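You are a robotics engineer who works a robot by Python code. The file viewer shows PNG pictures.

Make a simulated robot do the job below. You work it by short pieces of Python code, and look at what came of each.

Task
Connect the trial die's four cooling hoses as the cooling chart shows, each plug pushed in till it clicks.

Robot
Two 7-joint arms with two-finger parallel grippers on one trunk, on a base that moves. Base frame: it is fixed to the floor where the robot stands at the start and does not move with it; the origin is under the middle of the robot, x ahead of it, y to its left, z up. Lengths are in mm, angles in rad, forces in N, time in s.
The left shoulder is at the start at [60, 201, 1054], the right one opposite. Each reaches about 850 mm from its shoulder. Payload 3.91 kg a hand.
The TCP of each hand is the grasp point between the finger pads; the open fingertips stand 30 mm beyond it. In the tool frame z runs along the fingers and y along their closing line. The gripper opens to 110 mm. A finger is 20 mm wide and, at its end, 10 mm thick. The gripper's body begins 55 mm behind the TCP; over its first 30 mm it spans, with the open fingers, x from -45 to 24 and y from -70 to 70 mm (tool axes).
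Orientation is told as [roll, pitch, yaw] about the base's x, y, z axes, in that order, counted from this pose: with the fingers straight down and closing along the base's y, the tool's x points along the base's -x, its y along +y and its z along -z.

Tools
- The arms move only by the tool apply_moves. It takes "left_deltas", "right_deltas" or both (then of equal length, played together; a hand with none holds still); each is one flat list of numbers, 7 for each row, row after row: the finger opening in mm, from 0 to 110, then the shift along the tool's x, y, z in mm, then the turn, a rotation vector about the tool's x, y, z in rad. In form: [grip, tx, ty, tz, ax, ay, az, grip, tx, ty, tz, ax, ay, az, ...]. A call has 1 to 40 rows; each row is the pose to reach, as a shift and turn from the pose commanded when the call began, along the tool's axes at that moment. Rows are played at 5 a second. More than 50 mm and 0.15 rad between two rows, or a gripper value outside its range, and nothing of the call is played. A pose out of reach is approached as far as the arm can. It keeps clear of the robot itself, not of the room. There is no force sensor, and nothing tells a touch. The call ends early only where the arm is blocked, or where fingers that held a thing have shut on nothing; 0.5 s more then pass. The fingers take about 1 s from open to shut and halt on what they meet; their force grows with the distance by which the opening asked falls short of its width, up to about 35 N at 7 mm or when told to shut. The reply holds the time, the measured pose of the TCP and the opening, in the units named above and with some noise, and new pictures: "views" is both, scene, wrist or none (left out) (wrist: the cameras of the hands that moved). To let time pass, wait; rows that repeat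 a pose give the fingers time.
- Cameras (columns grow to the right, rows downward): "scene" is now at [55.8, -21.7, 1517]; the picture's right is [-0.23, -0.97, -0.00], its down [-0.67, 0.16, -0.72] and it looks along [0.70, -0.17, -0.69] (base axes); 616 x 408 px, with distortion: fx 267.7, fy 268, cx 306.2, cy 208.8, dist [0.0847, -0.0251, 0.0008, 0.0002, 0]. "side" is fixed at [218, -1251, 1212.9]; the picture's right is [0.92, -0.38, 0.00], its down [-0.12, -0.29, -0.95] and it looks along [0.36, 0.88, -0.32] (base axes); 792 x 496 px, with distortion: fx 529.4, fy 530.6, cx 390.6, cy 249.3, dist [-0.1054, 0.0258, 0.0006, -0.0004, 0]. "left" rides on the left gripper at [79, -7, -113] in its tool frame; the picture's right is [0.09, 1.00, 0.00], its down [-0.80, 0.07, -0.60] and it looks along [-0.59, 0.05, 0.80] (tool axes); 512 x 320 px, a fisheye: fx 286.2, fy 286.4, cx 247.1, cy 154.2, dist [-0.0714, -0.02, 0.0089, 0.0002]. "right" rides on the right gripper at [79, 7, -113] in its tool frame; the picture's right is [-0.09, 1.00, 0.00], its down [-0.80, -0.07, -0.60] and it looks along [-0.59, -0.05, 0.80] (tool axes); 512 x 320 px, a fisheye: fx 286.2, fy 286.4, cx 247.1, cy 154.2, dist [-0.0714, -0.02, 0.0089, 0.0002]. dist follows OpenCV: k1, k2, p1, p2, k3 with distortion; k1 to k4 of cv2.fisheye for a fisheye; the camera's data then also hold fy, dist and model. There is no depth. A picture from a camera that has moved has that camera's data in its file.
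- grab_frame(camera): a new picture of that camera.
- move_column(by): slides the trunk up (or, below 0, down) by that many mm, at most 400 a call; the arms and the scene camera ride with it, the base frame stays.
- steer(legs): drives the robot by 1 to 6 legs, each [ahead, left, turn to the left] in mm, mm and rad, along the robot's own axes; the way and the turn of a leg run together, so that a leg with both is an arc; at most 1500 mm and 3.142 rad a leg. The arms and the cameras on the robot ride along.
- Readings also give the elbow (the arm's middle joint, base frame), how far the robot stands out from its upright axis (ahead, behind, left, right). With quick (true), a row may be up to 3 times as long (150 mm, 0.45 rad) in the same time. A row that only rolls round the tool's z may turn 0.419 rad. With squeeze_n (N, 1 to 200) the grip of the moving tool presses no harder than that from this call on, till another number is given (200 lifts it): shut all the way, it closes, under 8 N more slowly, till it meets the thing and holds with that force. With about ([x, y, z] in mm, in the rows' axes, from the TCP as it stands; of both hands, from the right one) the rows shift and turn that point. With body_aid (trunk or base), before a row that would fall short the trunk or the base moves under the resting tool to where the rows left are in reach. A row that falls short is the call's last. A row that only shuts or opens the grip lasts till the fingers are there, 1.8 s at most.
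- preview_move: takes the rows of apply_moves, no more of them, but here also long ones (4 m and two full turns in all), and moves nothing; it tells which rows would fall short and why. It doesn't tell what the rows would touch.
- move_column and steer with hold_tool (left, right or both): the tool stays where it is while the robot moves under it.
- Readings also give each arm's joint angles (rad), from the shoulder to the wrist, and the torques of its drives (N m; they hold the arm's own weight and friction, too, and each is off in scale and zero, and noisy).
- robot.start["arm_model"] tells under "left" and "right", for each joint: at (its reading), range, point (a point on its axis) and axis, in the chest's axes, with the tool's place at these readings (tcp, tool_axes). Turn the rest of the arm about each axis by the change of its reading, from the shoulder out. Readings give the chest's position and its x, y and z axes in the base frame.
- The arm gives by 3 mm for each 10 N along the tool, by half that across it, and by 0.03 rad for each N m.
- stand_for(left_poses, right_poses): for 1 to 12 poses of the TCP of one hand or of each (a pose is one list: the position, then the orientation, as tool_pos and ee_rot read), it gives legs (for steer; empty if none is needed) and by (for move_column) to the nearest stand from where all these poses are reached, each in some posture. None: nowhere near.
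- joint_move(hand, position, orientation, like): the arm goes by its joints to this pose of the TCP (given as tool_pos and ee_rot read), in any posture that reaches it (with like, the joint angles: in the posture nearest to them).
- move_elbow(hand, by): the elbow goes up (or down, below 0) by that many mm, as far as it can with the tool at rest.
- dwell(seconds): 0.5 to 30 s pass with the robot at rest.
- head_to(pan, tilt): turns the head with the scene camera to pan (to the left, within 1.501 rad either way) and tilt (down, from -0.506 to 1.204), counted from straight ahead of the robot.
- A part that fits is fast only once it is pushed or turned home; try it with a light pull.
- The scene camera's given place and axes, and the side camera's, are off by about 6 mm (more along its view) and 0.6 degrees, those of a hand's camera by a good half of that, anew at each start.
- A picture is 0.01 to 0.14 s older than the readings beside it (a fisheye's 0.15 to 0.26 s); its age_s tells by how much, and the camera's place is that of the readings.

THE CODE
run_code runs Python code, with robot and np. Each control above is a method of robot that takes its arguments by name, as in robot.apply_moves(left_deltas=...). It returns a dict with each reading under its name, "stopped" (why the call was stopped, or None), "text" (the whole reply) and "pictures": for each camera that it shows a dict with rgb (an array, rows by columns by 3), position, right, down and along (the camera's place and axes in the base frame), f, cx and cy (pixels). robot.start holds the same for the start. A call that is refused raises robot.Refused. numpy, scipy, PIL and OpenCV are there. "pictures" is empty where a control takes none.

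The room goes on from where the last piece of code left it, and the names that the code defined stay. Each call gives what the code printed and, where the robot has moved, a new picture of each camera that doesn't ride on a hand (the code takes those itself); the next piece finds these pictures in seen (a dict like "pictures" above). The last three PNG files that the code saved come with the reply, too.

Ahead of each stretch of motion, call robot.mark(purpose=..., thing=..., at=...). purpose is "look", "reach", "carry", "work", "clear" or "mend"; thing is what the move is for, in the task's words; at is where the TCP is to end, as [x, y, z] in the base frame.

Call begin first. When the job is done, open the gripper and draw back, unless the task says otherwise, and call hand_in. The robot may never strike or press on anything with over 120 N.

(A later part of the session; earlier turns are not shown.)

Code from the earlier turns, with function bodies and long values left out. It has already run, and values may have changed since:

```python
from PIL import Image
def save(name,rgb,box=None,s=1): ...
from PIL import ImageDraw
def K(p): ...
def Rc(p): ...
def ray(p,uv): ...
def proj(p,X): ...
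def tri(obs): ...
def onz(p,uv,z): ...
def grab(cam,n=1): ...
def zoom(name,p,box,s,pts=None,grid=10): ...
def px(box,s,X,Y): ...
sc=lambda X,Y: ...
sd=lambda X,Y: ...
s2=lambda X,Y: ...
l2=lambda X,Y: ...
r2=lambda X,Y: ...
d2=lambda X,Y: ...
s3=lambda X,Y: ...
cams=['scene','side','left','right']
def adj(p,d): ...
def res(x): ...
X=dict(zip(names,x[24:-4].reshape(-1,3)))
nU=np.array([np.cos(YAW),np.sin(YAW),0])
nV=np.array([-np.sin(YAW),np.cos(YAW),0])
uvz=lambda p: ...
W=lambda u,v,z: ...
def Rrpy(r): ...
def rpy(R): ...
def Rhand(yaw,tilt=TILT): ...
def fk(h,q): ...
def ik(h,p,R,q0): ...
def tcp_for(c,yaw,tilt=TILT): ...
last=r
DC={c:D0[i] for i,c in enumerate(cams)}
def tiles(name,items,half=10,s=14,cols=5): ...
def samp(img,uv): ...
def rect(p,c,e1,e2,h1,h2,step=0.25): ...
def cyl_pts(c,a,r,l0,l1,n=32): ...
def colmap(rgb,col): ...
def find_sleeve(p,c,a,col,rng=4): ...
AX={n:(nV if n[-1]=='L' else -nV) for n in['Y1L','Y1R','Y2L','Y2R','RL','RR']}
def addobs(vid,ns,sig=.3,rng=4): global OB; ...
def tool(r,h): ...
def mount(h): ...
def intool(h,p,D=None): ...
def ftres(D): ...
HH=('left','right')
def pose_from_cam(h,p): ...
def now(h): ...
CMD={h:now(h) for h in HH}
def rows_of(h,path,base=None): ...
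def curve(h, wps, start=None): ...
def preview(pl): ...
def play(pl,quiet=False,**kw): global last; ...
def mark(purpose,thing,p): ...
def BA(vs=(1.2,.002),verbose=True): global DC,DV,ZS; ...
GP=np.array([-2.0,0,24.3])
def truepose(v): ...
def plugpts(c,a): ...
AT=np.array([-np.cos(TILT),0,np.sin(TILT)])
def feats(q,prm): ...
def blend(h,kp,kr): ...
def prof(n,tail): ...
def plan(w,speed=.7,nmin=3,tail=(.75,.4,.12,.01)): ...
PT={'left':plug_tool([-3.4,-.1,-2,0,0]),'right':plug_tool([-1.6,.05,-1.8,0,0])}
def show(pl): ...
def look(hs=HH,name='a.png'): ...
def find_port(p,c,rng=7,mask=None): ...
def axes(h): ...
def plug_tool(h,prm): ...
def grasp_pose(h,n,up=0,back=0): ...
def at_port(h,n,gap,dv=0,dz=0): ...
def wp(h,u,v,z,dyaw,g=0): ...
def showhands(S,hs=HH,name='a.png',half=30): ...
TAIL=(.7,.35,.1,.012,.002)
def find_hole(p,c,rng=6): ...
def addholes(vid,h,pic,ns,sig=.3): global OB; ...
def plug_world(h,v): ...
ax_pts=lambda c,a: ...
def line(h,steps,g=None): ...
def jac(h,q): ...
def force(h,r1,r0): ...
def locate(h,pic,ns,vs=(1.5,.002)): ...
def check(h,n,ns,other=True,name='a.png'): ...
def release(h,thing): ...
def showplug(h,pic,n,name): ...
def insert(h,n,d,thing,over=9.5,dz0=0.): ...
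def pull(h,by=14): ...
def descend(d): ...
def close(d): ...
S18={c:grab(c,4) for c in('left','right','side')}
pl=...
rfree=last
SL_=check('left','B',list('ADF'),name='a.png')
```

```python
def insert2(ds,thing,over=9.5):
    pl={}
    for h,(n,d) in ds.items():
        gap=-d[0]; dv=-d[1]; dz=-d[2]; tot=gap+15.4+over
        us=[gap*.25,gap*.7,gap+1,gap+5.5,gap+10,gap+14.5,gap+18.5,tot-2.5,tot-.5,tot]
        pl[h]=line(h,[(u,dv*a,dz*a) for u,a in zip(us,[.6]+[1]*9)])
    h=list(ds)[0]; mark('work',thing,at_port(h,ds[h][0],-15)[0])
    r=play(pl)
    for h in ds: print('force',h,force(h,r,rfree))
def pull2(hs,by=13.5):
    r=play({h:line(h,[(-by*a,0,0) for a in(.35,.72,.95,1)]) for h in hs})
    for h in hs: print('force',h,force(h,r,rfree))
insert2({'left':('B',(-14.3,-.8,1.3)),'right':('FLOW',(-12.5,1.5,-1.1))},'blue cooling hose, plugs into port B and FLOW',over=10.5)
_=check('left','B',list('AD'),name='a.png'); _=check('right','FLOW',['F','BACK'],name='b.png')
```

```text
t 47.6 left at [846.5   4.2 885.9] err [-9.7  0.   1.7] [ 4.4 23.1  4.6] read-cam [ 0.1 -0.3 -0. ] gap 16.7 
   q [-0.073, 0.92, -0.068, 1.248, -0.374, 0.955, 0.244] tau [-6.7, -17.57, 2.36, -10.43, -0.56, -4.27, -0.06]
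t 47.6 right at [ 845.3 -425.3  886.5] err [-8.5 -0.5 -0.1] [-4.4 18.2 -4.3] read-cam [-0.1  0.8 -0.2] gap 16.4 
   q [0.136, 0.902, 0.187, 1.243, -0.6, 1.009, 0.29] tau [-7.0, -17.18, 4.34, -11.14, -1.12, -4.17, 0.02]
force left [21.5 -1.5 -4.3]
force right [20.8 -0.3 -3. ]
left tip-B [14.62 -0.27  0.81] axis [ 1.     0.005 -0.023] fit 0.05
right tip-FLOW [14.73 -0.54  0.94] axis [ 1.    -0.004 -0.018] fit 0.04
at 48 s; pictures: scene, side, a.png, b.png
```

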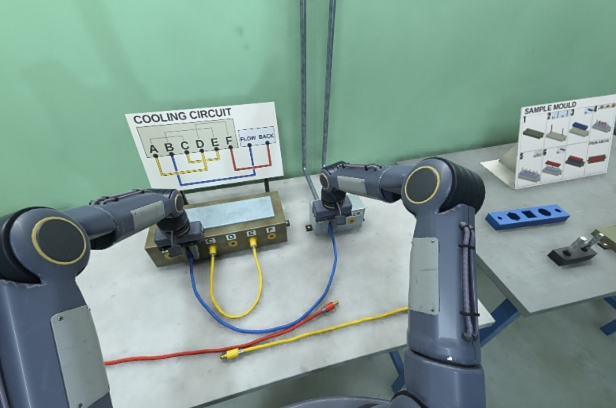

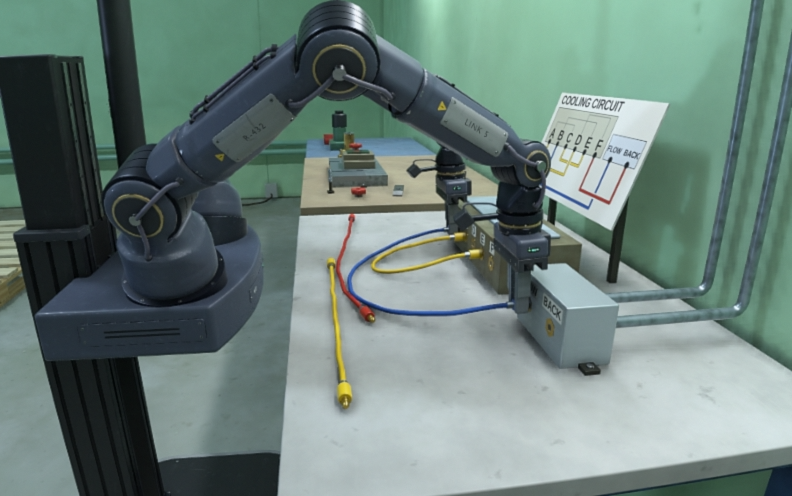

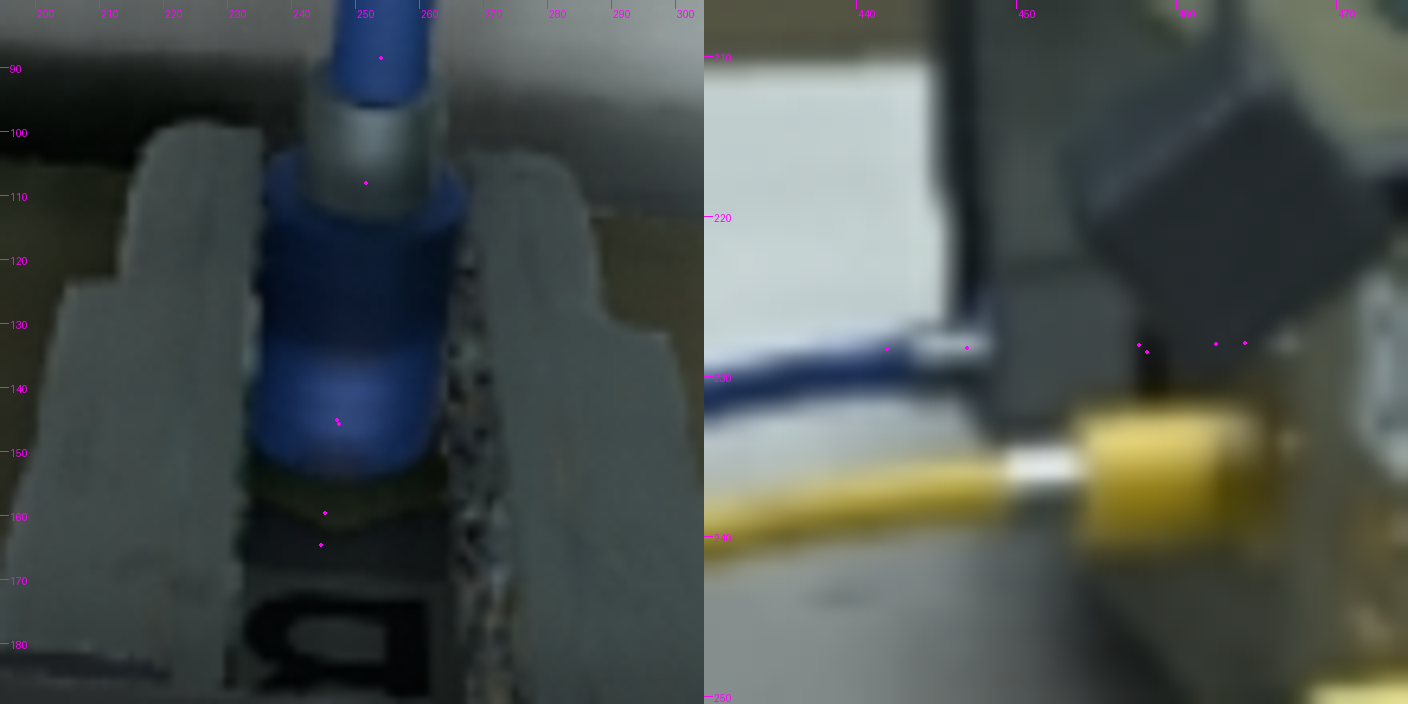

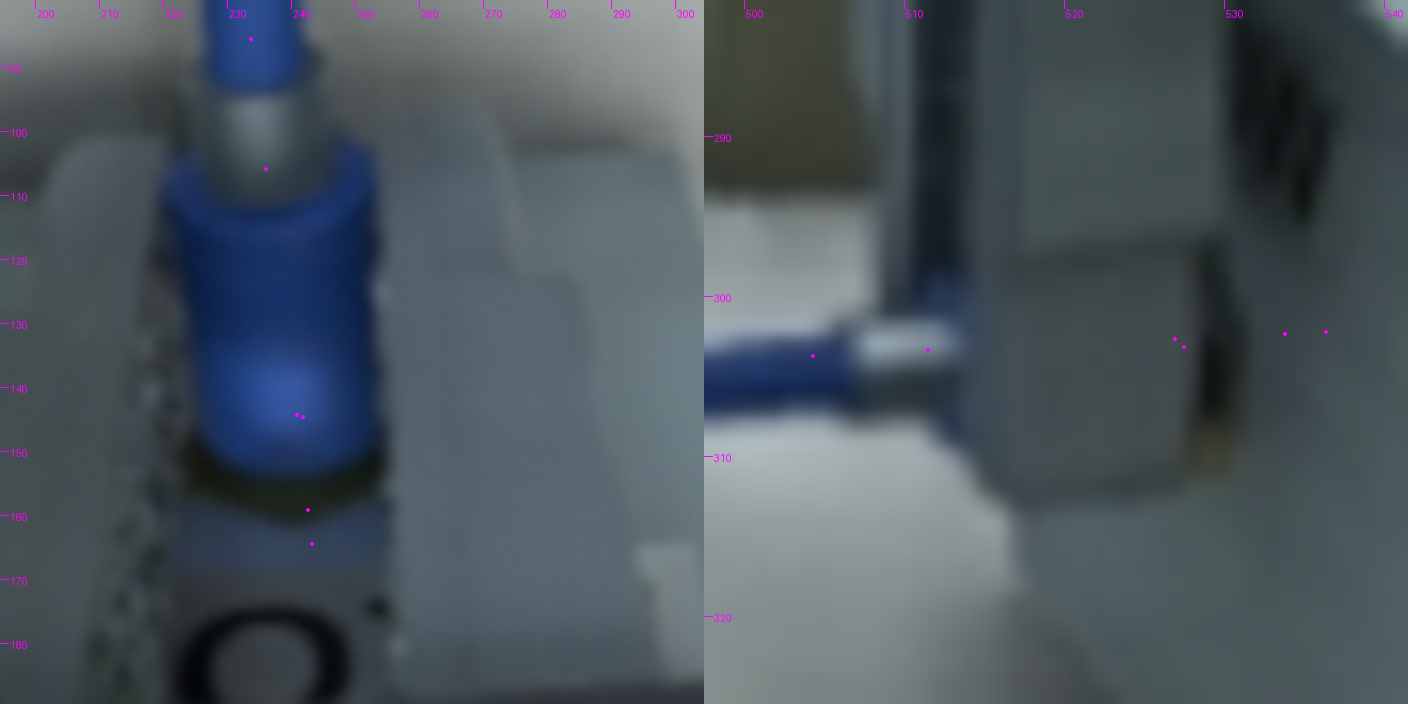

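```python
pull2(HH,15)
_=check('left','B',list('AD'),name='a.png'); _=check('right','FLOW',['F','BACK'],name='b.png')
def topview(name,u0=520,u1=880,v0=-620,v1=330,z=828.9,step=.6):
    s=adj(grab('scene',6),DC['scene'])
    im,A,B=rect(s,W((u0+u1)/2,(v0+v1)/2,z),-nV,-nU,(v1-v0)/2,(u1-u0)/2,step)
    im=Image.fromarray(np.clip(im,0,255).astype(np.uint8)); d=ImageDraw.Draw(im); g=50 if step>.3 else 20
    for v in range(int(np.ceil(v0/g))*g,v1,g):
        d.text(((v1-v)/step,2),str(v),fill=(255,0,255))
        for u in range(int(np.ceil(u0/g))*g,u1,g):
            x,y=(v1-v)/step,(u1-u)/step; d.ellipse([x-1,y-1,x+1,y+1],fill=(255,0,255)); d.text((2,y),str(u),fill=(255,0,255))
    im.save(name); return s
scc=topview('c.png')
```

```text
t 48.6 left at [845.2   4.8 884.9] err [4.1 0.6 0.7] [ 1.6 -7.8  6.6] read-cam [-0.4 -1.1  0.4] gap 16.4 
   q [-0.084, 0.88, -0.077, 1.321, -0.384, 0.887, 0.265] tau [-6.69, -15.02, 1.51, -1.0, 0.48, 1.38, 0.06]
t 48.6 right at [ 845.1 -424.3  886.2] err [ 6.3  0.5 -0.4] [-1.6 -9.7 -5.5] read-cam [-1.2  0.3 -0.5] gap 16.4 
   q [0.136, 0.862, 0.18, 1.316, -0.611, 0.946, 0.314] tau [-5.97, -15.27, 2.95, -1.08, 0.57, 2.05, 0.07]
force left [-6.9 -1.7 -0. ]
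force right [-11.9   0.6   3. ]
left tip-B [14.67 -0.25  0.87] axis [1.    0.006 0.008] fit 0.05
right tip-FLOW [14.58 -0.5   1.13] axis [ 1.    -0.004  0.009] fit 0.08
at 49 s; pictures: scene, side, a.png, b.png, c.png
```

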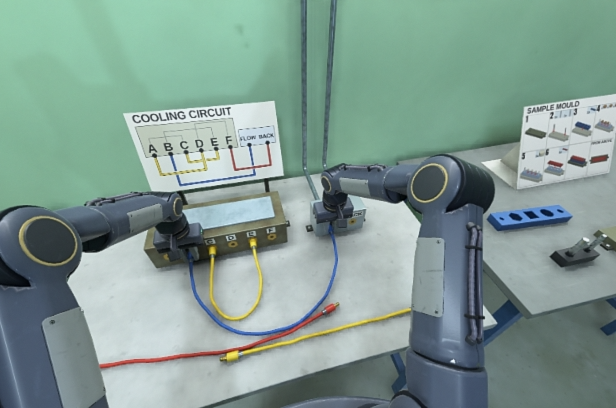

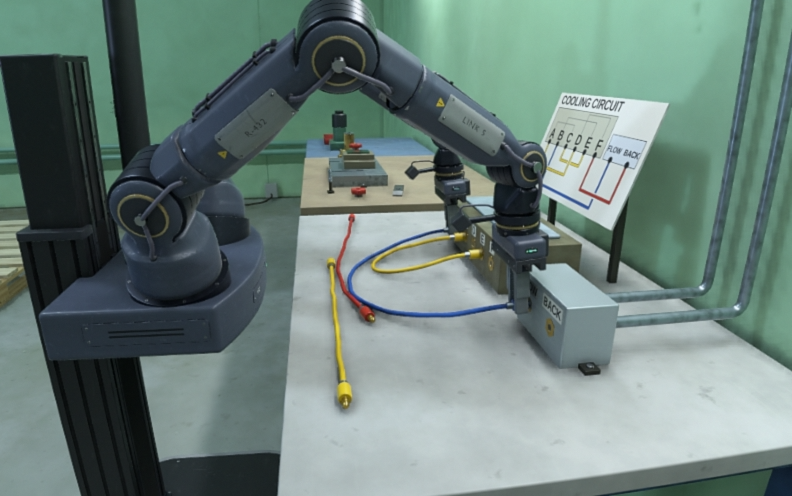

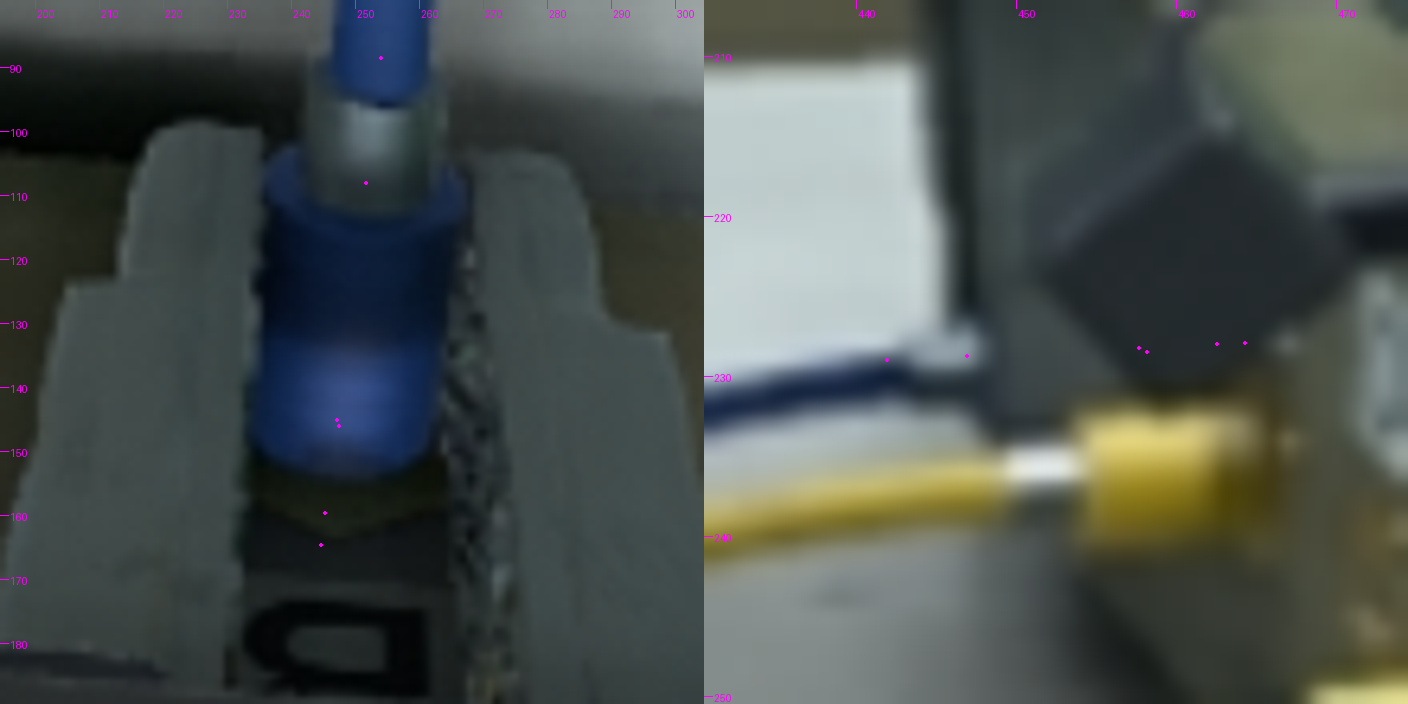

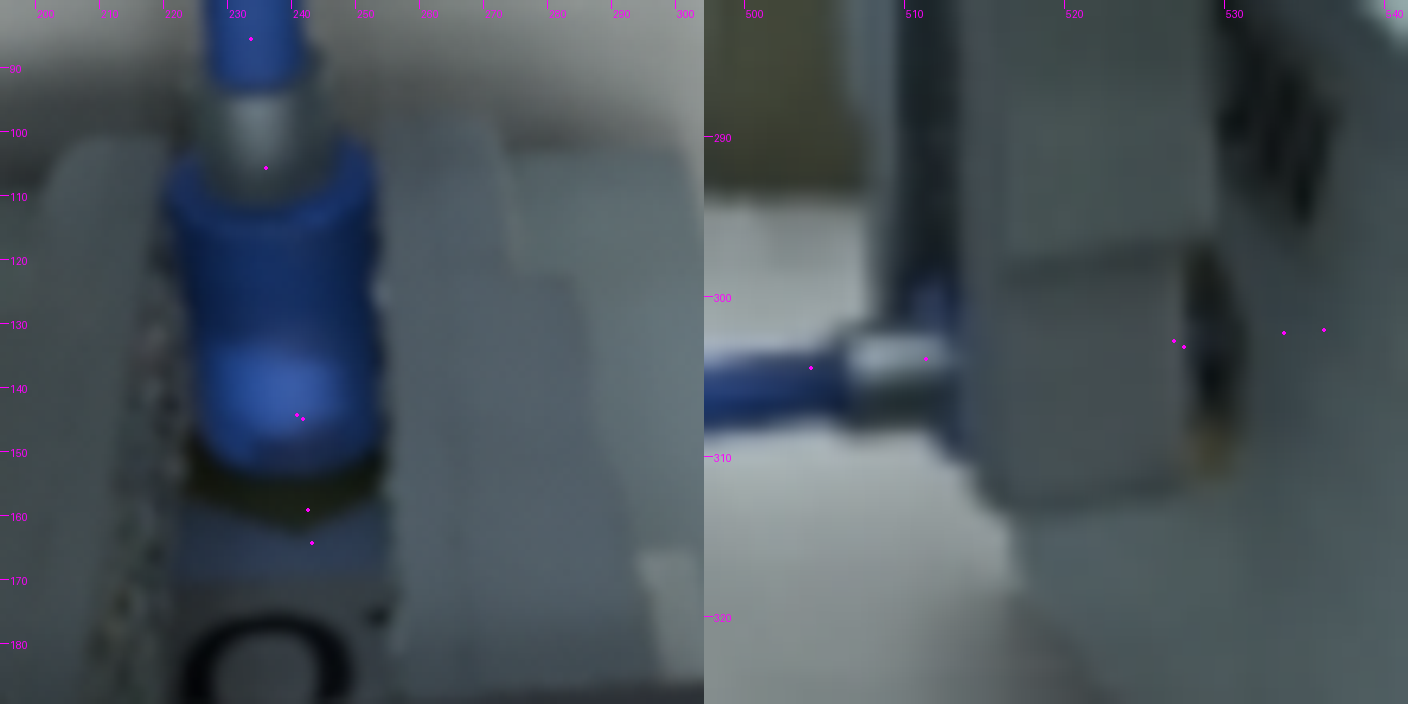

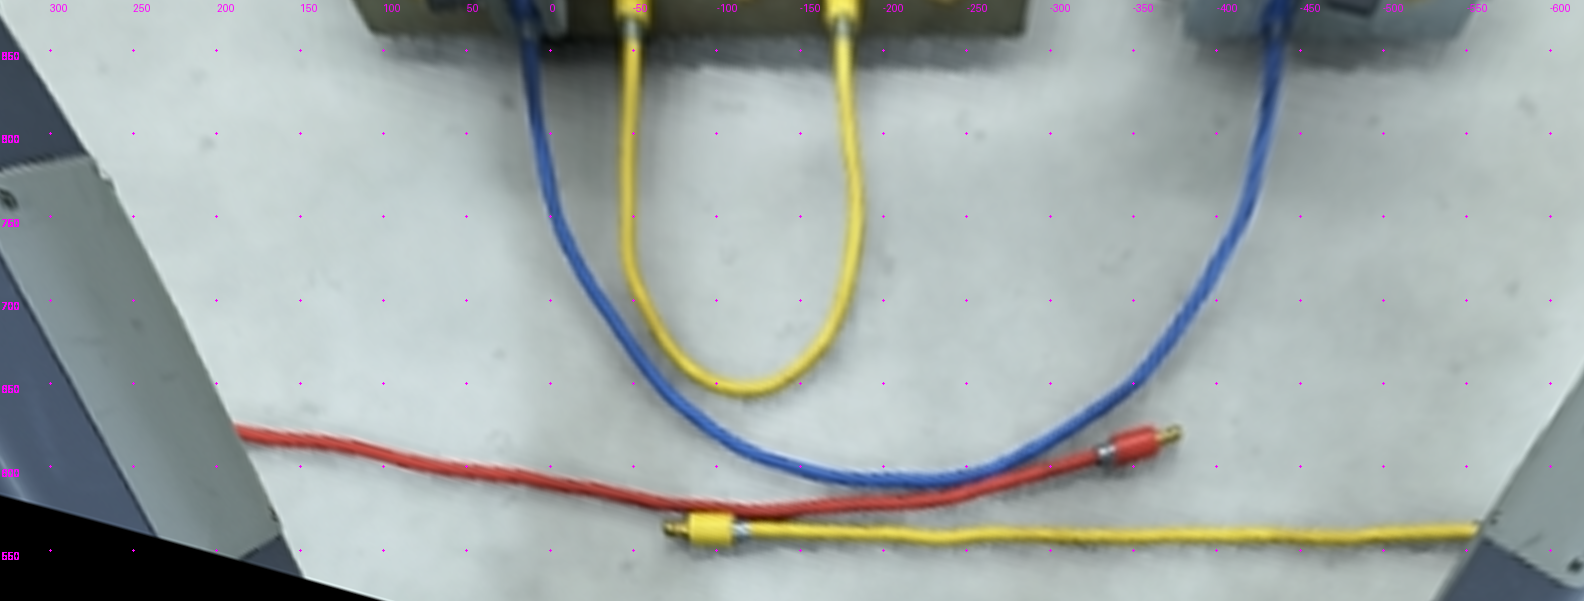

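```python
mark('clear','blue cooling hose',CMD['left'][0]); r=play({h:[(36,*CMD[h])] for h in HH})
sdc=adj(grab('side',6),DC['side'])
im,A,B=rect(sdc,W(620,180,826),-nV,-nU,160,50,.25); im=np.clip(im,0,255); im[::40,::40]=[255,0,255]; save('a.png',im)
scc=topview('b.png',570,690,-420,-260,step=.15)
tiles('c.png',[('RL',sdc,proj(sdc,X['RL']),proj(sdc,plugpts(X['RL'],AX['RL'])))],half=20,s=16,cols=1)
```

```text
t 49.5 left at [840.9   3.2 884.4] err [-0.3 -1.   0.1] [ 3.3 -0.5 -2.1] read-cam [-1.  -1.1 -1. ] gap 35.6 
   q [-0.084, 0.883, -0.077, 1.323, -0.386, 0.894, 0.26] tau [-5.29, -16.69, 1.62, -4.45, 0.0, 0.03, 0.0]
t 49.5 right at [ 838.3 -424.7  885.8] err [-0.6  0.1 -0.7] [ 0.8 -0.4  2.7] read-cam [-0.4 -0.2  1. ] gap 35.6 
   q [0.14, 0.86, 0.183, 1.319, -0.607, 0.953, 0.304] tau [-5.88, -15.54, 3.35, -5.01, -0.07, -0.06, 0.09]
at 49 s; pictures: scene, side, a.png, b.png, c.png
```

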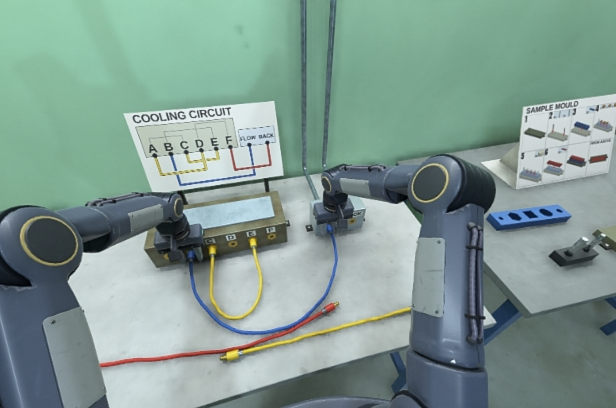

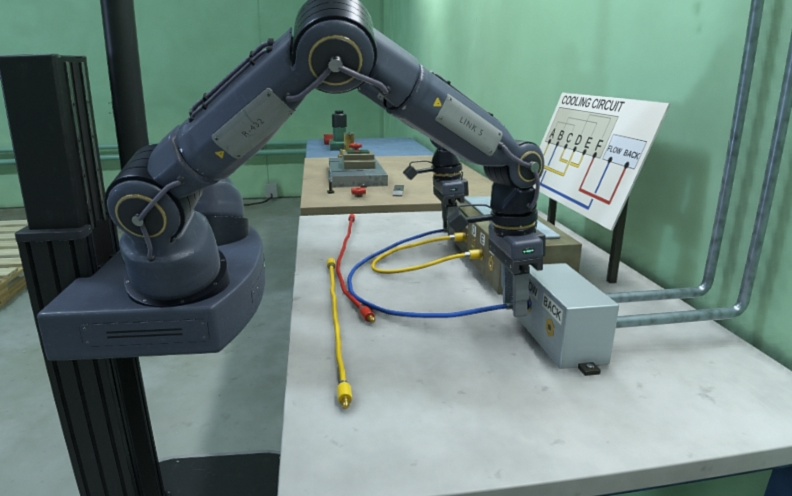

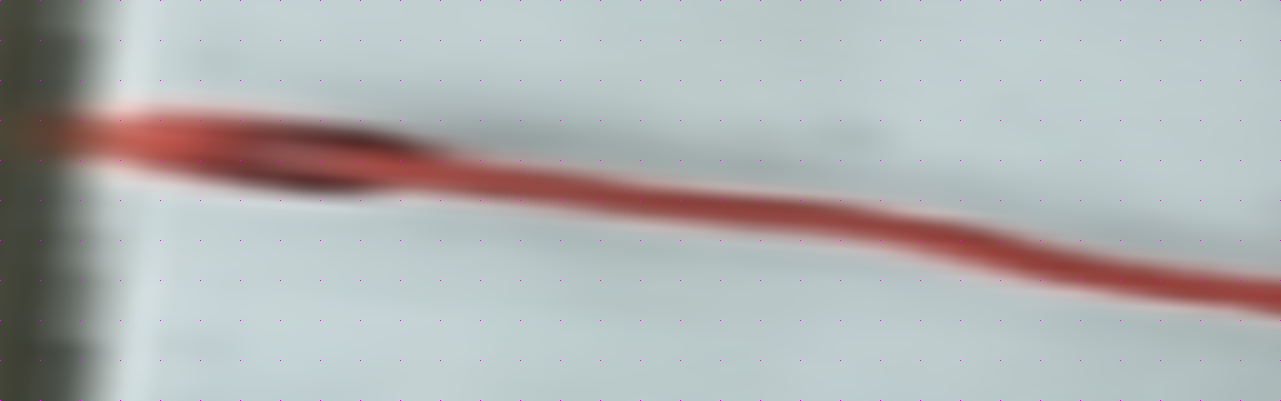

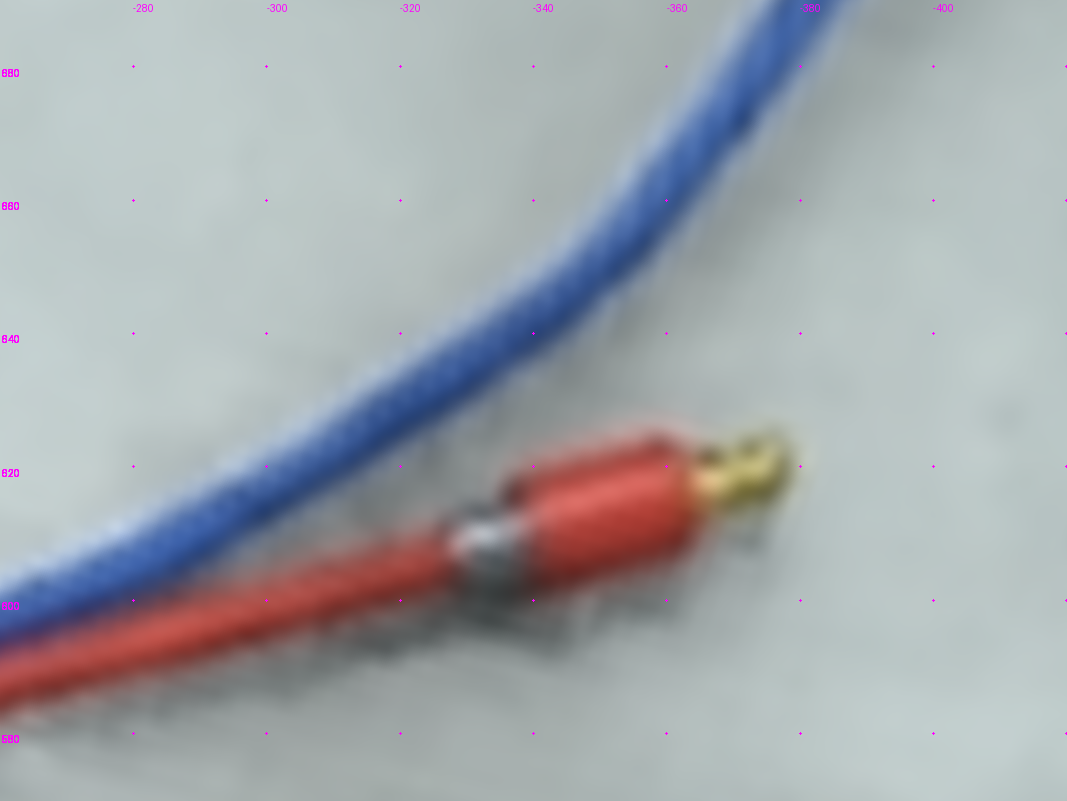

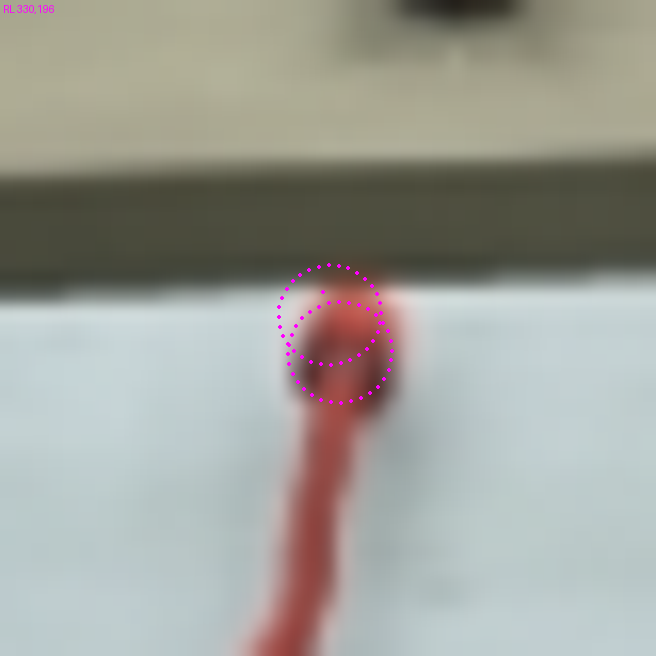

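```python
def axis(deg): return np.cos(np.radians(deg))*nU+np.sin(np.radians(deg))*nV
X['RLb']=W(632,269,828.9); AX['RLb']=axis(83); X['RRb']=W(613.3,-350.5,828.9); AX['RRb']=axis(-75)
for h in HH: blend(h,.5,.25); PT[h]=plug_tool(h,[1.5,0,-1.4,0,0])
ul,vl,zl=uvz(CMD['left'][0]); ur,vr,zr=uvz(CMD['right'][0])
pl=plan({'left':[wp('left',ul-12,vl+2,zl+33,2,36),wp('left',740,130,940,40,36),(*grasp_pose('left','RLb',45,10),36)],
         'right':[wp('right',ur-12,vr,zr+33,-2,36),wp('right',725,-405,938,-38,28),(*grasp_pose('right','RRb',45,-18),28)]},speed=.75,tail=TAIL)
show(pl); preview(pl)
mark('reach','plugs of the red cooling hose',grasp_pose('left','RLb')[0])
r=play(pl)
S20={c:grab(c,4) for c in cams}
cL,i1=showplug('left',S20['left'],'RLb',None); cR,i2=showplug('right',S20['right'],'RRb',None); save('a.png',np.vstack([i1,i2]))
zoom('b.png',S20['right'],(100,0,400,200),4,grid=20)
```

```text
l [836.   4. 902.] 1 g36  r [ 834. -425.  902.] -1 g36  ends 428
l [825.   7. 920.] 3 g36  r [ 824. -425.  920.] -3 g36  ends 430
l [811.  19. 927.] 7 g36  r [ 810. -424.  926.] -6 g35  ends 438
l [796.  39. 932.] 14 g36  r [ 793. -421.  931.] -12 g34  ends 451
l [781.  65. 936.] 21 g36  r [ 776. -418.  934.] -18 g32  ends 469
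l [765.  92. 939.] 29 g36  r [ 759. -414.  936.] -25 g30  ends 487
l [749. 118. 940.] 36 g36  r [ 741. -409.  938.] -32 g28  ends 503
l [733. 139. 940.] 43 g36  r [ 723. -405.  938.] -39 g28  ends 516
l [717. 158. 938.] 49 g36  r [ 706. -400.  936.] -44 g28  ends 528
l [701. 178. 933.] 56 g36  r [ 689. -394.  932.] -50 g28  ends 539
l [684. 197. 927.] 62 g36  r [ 672. -388.  926.] -56 g28  ends 549
l [667. 216. 919.] 69 g36  r [ 655. -381.  918.] -62 g28  ends 559
l [650. 234. 909.] 75 g36  r [ 637. -373.  908.] -68 g28  ends 568
l [638. 247. 901.] 80 g36  r [ 625. -367.  901.] -72 g28  ends 574
l [632. 253. 897.] 82 g36  r [ 619. -365.  897.] -74 g28  ends 577
l [630. 254. 895.] 83 g36  r [ 617. -364.  895.] -75 g28  ends 578
l [630. 255. 895.] 83 g36  r [ 617. -364.  895.] -75 g28  ends 578
l [630. 255. 895.] 83 g36  r [ 617. -364.  895.] -75 g28  ends 578
18 rows: every row is in reach
t 54.0 left at [631.2 255.7 893.6] err [ 0.9  1.  -1.7] [-7.5 -0.  -1.7] read-cam [ 0.3 -0.5 -0.5] gap 35.6 
   q [0.159, 0.433, -0.503, 1.848, -0.234, 0.661, 1.019] tau [-3.52, -11.06, 0.2, -3.45, 0.0, -0.03, 0.06]
t 54.0 right at [ 616.1 -364.   894.9] err [-0.7 -0.3 -0.4] [-0.1 -2.8 -1.3] read-cam [-0.   2.  -1.2] gap 29.8 
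   q [-0.335, 0.492, -0.171, 2.15, -0.604, 0.649, 1.995] tau [-3.5, -8.29, 1.63, -3.42, -0.11, 0.0, 0.08]
RLb seen [631.5 263.7 828.9] diff [-0.5 -5.3  0. ]
RRb seen [ 611.2 -353.3  828.9] diff [-2.1 -2.8  0. ]
at 54 s; pictures: scene, side, a.png, b.png
```

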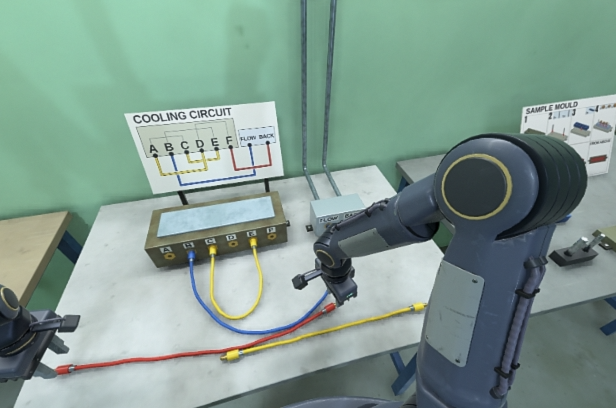

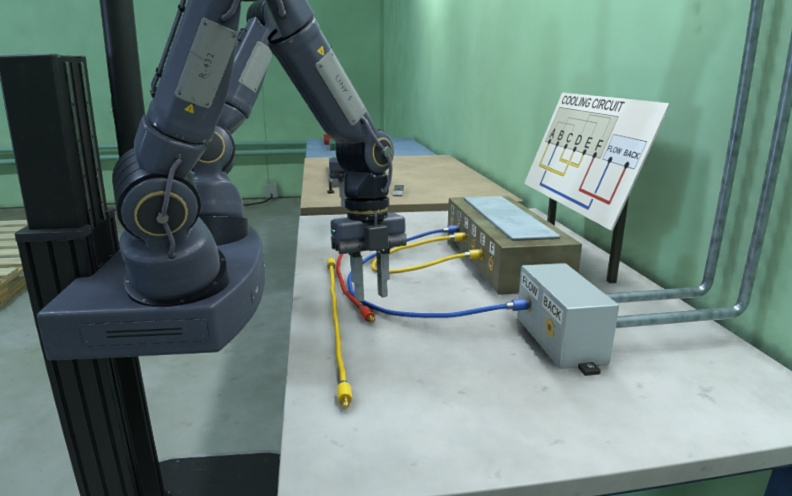

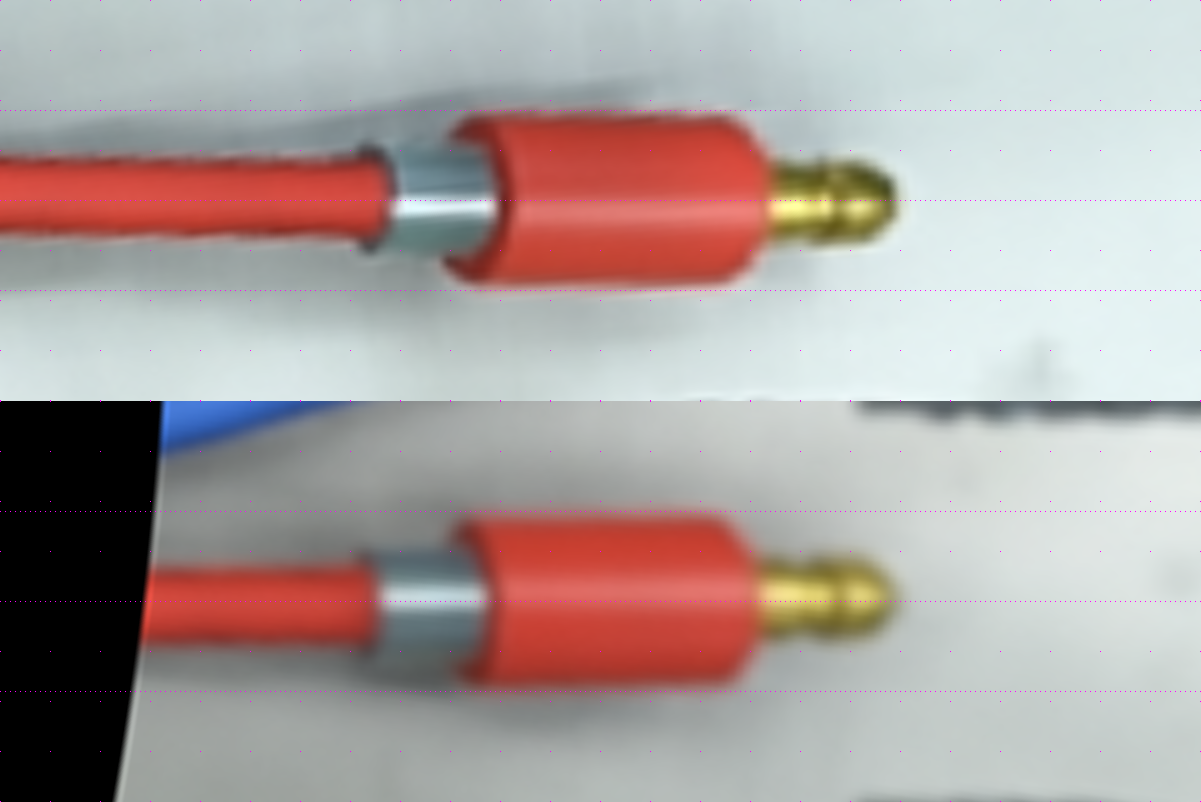

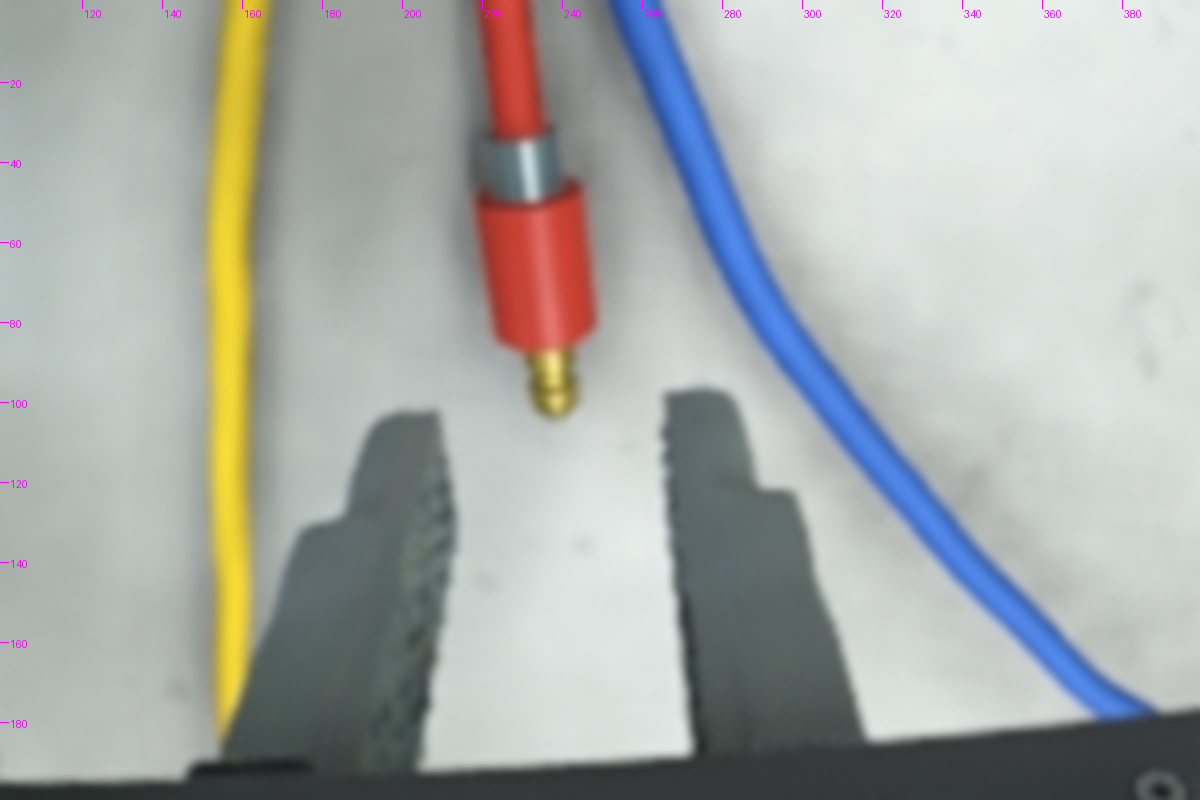

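```python
def blendxy(h,kxy=.9,kz=.3,kr=.2):
    z=CMD[h][0][2]; zm=now(h)[0][2]; blend(h,kxy,kr); CMD[h][0][2]=z+kz*(zm-z)
for h in HH: blendxy(h)
X['RLb']=cL; X['RRb']=cR
for h in HH: PT[h]=plug_tool(h,[.6,0,-1.3,0,0])
ts=(.15,.48,.78,.94,.99,1)
f,_=curve('left',[(*grasp_pose('left','RLb'),36)]); f2,_=curve('right',[(*grasp_pose('right','RRb',12,-7),26),(*grasp_pose('right','RRb'),26)])
r=play({'left':[f(t) for t in ts],'right':[(26,*f2(t)[1:]) for t in ts]})
S21={c:grab(c,4) for c in('left','right','side')}; showhands(S21)
```

```text
t 55.3 left at [630.5 260.  850.8] err [-0.4  0.6  0.5] [ 3.4 -3.6 -2.3] read-cam [-0.7 -1.6 -0.2] gap 35.9 
   q [0.22, 0.539, -0.487, 1.855, -0.206, 0.538, 0.998] tau [-3.96, -10.61, -0.2, -2.61, 0.07, -0.12, 0.04]
t 55.3 right at [ 610.5 -347.9  850.6] err [0.4 1.1 0.3] [-0.5 -3.  -2.3] read-cam [-0.4  0.5  1.2] gap 25.7 
   q [-0.384, 0.641, -0.227, 2.173, -0.663, 0.494, 2.11] tau [-4.55, -8.43, 1.96, -2.55, 0.1, -0.09, 0.13]
at 55 s; pictures: scene, side, a.png, b.png
```

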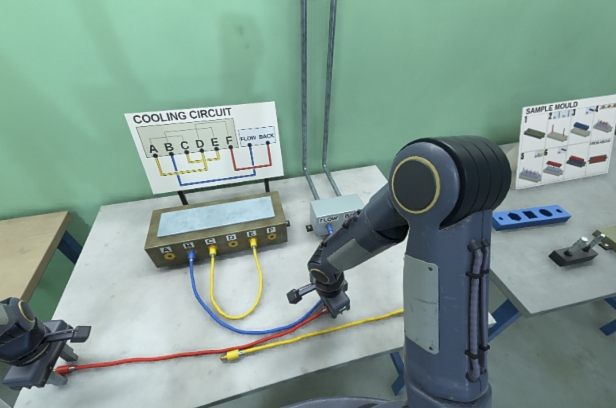

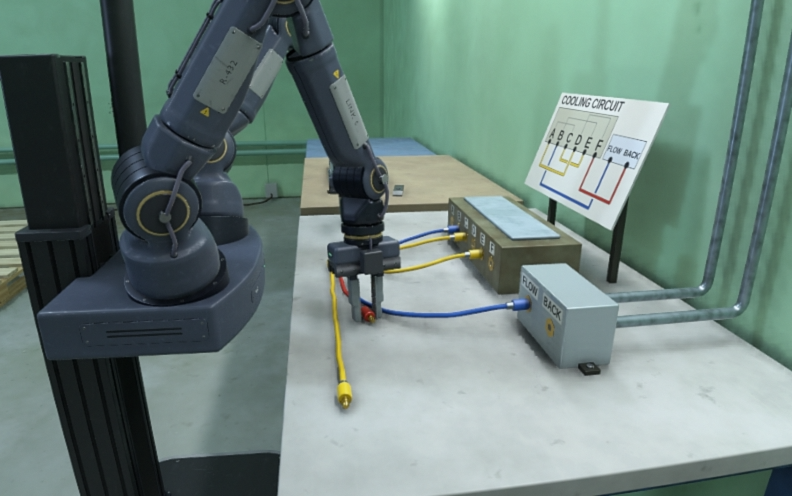

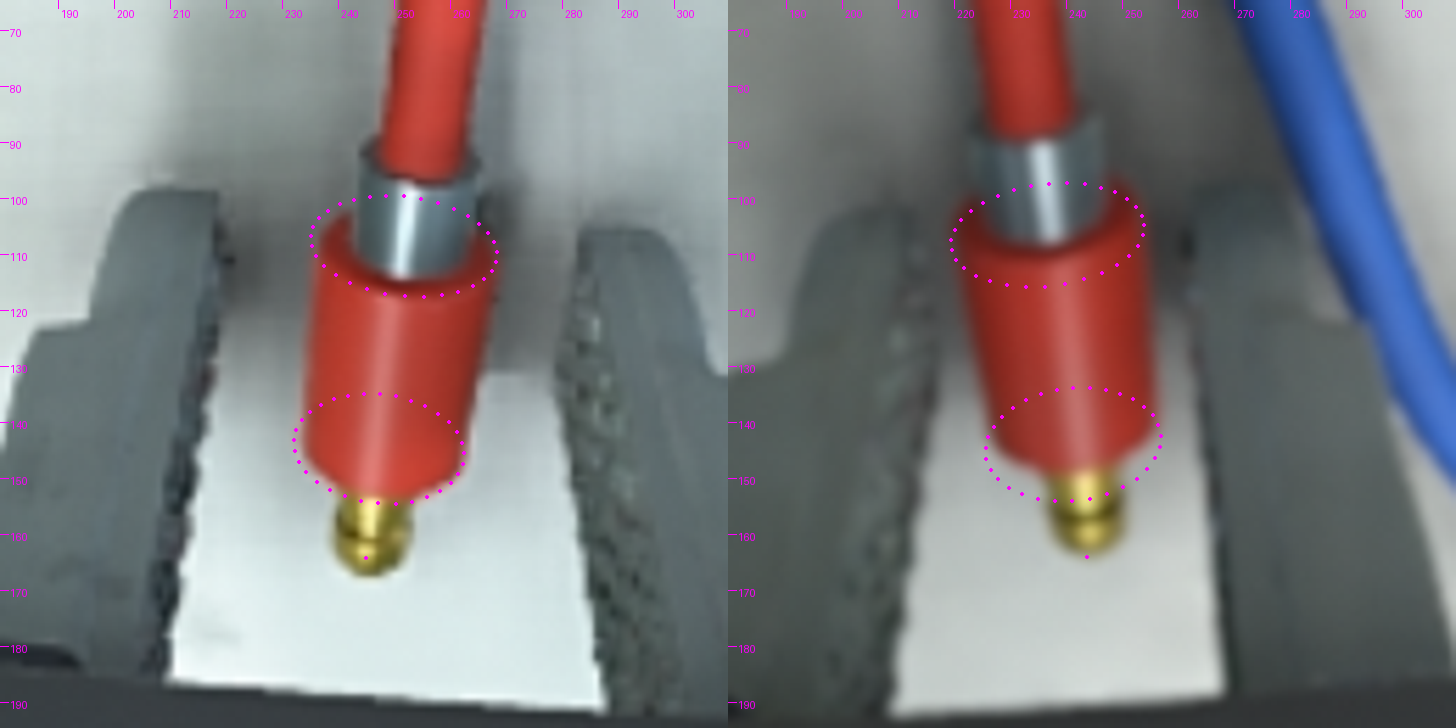

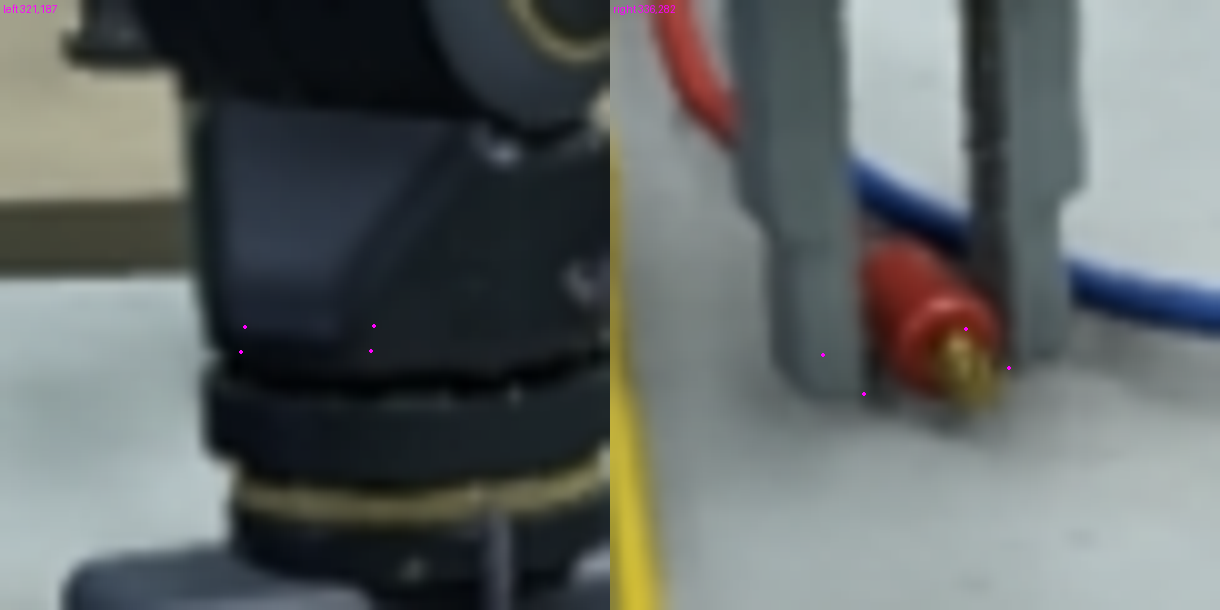

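```python
close({'left':(0,0,0),'right':(0,0,0)})
S22={c:grab(c,4) for c in('left','right','side')}; showhands(S22)
def ends(): return round(np.linalg.norm((CMD['left'][0]+CMD['left'][1]@(GP-25*AT))-(CMD['right'][0]+CMD['right'][1]@(GP-25*AT))))
PT['left']=plug_tool('left',[1.2,0,-1.2,0,0]); PT['right']=plug_tool('right',[-1.2,0,-1.4,0,0])
pl=plan({'left':[wp('left',634,246,915,77),wp('left',712,110,1000,48),wp('left',798,-165,985,11),(*at_port('left','F',14),0)],
         'right':[wp('right',618,-351,915,-73),wp('right',708,-425,1000,-48),wp('right',798,-497,985,-11),(*at_port('right','BACK',14),0)]},speed=.8,tail=TAIL)
print(ends()); show(pl); preview(pl)
```

```text
t 56.3 left at [631.  258.4 852.2] err [-0.  -0.9  1.9] [ 2.4  0.5 -2.9] read-cam [-0.5 -0.3 -1.6] gap 16.3 
   q [0.218, 0.541, -0.487, 1.854, -0.206, 0.539, 0.998] tau [-2.4, -12.09, -0.16, -2.3, -0.03, -0.13, 0.02]
t 56.3 right at [ 609.  -348.6  849.6] err [-1.1  0.4 -0.7] [-0.  -0.7 -2.4] read-cam [0.6 1.9 1.1] gap 16.4 
   q [-0.386, 0.642, -0.225, 2.173, -0.661, 0.496, 2.11] tau [-3.34, -9.29, 1.2, -2.55, -0.15, -0.08, 0.07]
568
l [631. 258. 868.] 82 g0  r [ 611. -349.  865.] -75 g0  ends 567
l [633. 251. 901.] 79 g0  r [ 613. -350.  892.] -74 g0  ends 561
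l [638. 237. 930.] 74 g0  r [ 619. -352.  919.] -73 g0  ends 549
l [653. 212. 957.] 68 g0  r [ 633. -362.  945.] -69 g0  ends 535
l [674. 179. 979.] 61 g0  r [ 655. -380.  970.] -63 g0  ends 522
l [696. 142. 995.] 54 g0  r [ 680. -401.  989.] -57 g0  ends 509
l [ 713.  106. 1000.] 47 g0  r [ 702. -420.  999.] -50 g0  ends 495
l [ 728.   70. 1000.] 42 g0  r [ 719. -434. 1000.] -44 g0  ends 475
l [742.  30. 999.] 36 g0  r [ 735. -447.  999.] -38 g0  ends 452
l [755. -12. 997.] 31 g0  r [ 750. -460.  998.] -32 g0  ends 426
l [768. -54. 995.] 25 g0  r [ 764. -472.  996.] -27 g0  ends 400
l [779. -94. 993.] 20 g0  r [ 777. -482.  993.] -21 g0  ends 374
l [ 789. -131.  989.] 16 g0  r [ 789. -491.  989.] -16 g0  ends 349
l [ 797. -162.  985.] 11 g0  r [ 798. -497.  985.] -11 g0  ends 326
l [ 804. -189.  970.] 7 g0  r [ 805. -501.  969.] -7 g0  ends 307
l [ 810. -213.  935.] 4 g0  r [ 811. -505.  934.] -4 g0  ends 290
l [ 813. -227.  906.] 1 g0  r [ 815. -507.  905.] -1 g0  ends 278
l [ 814. -234.  891.] 0 g0  r [ 816. -507.  891.] -0 g0  ends 273
l [ 815. -236.  887.] 0 g0  r [ 817. -507.  887.] -0 g0  ends 271
l [ 815. -236.  886.] 0 g0  r [ 817. -507.  886.] -0 g0  ends 271
l [ 815. -236.  886.] -0 g0  r [ 817. -507.  886.] 0 g0  ends 271
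21 rows: every row is in reach
at 56 s; pictures: scene, side, a.png, b.png
```

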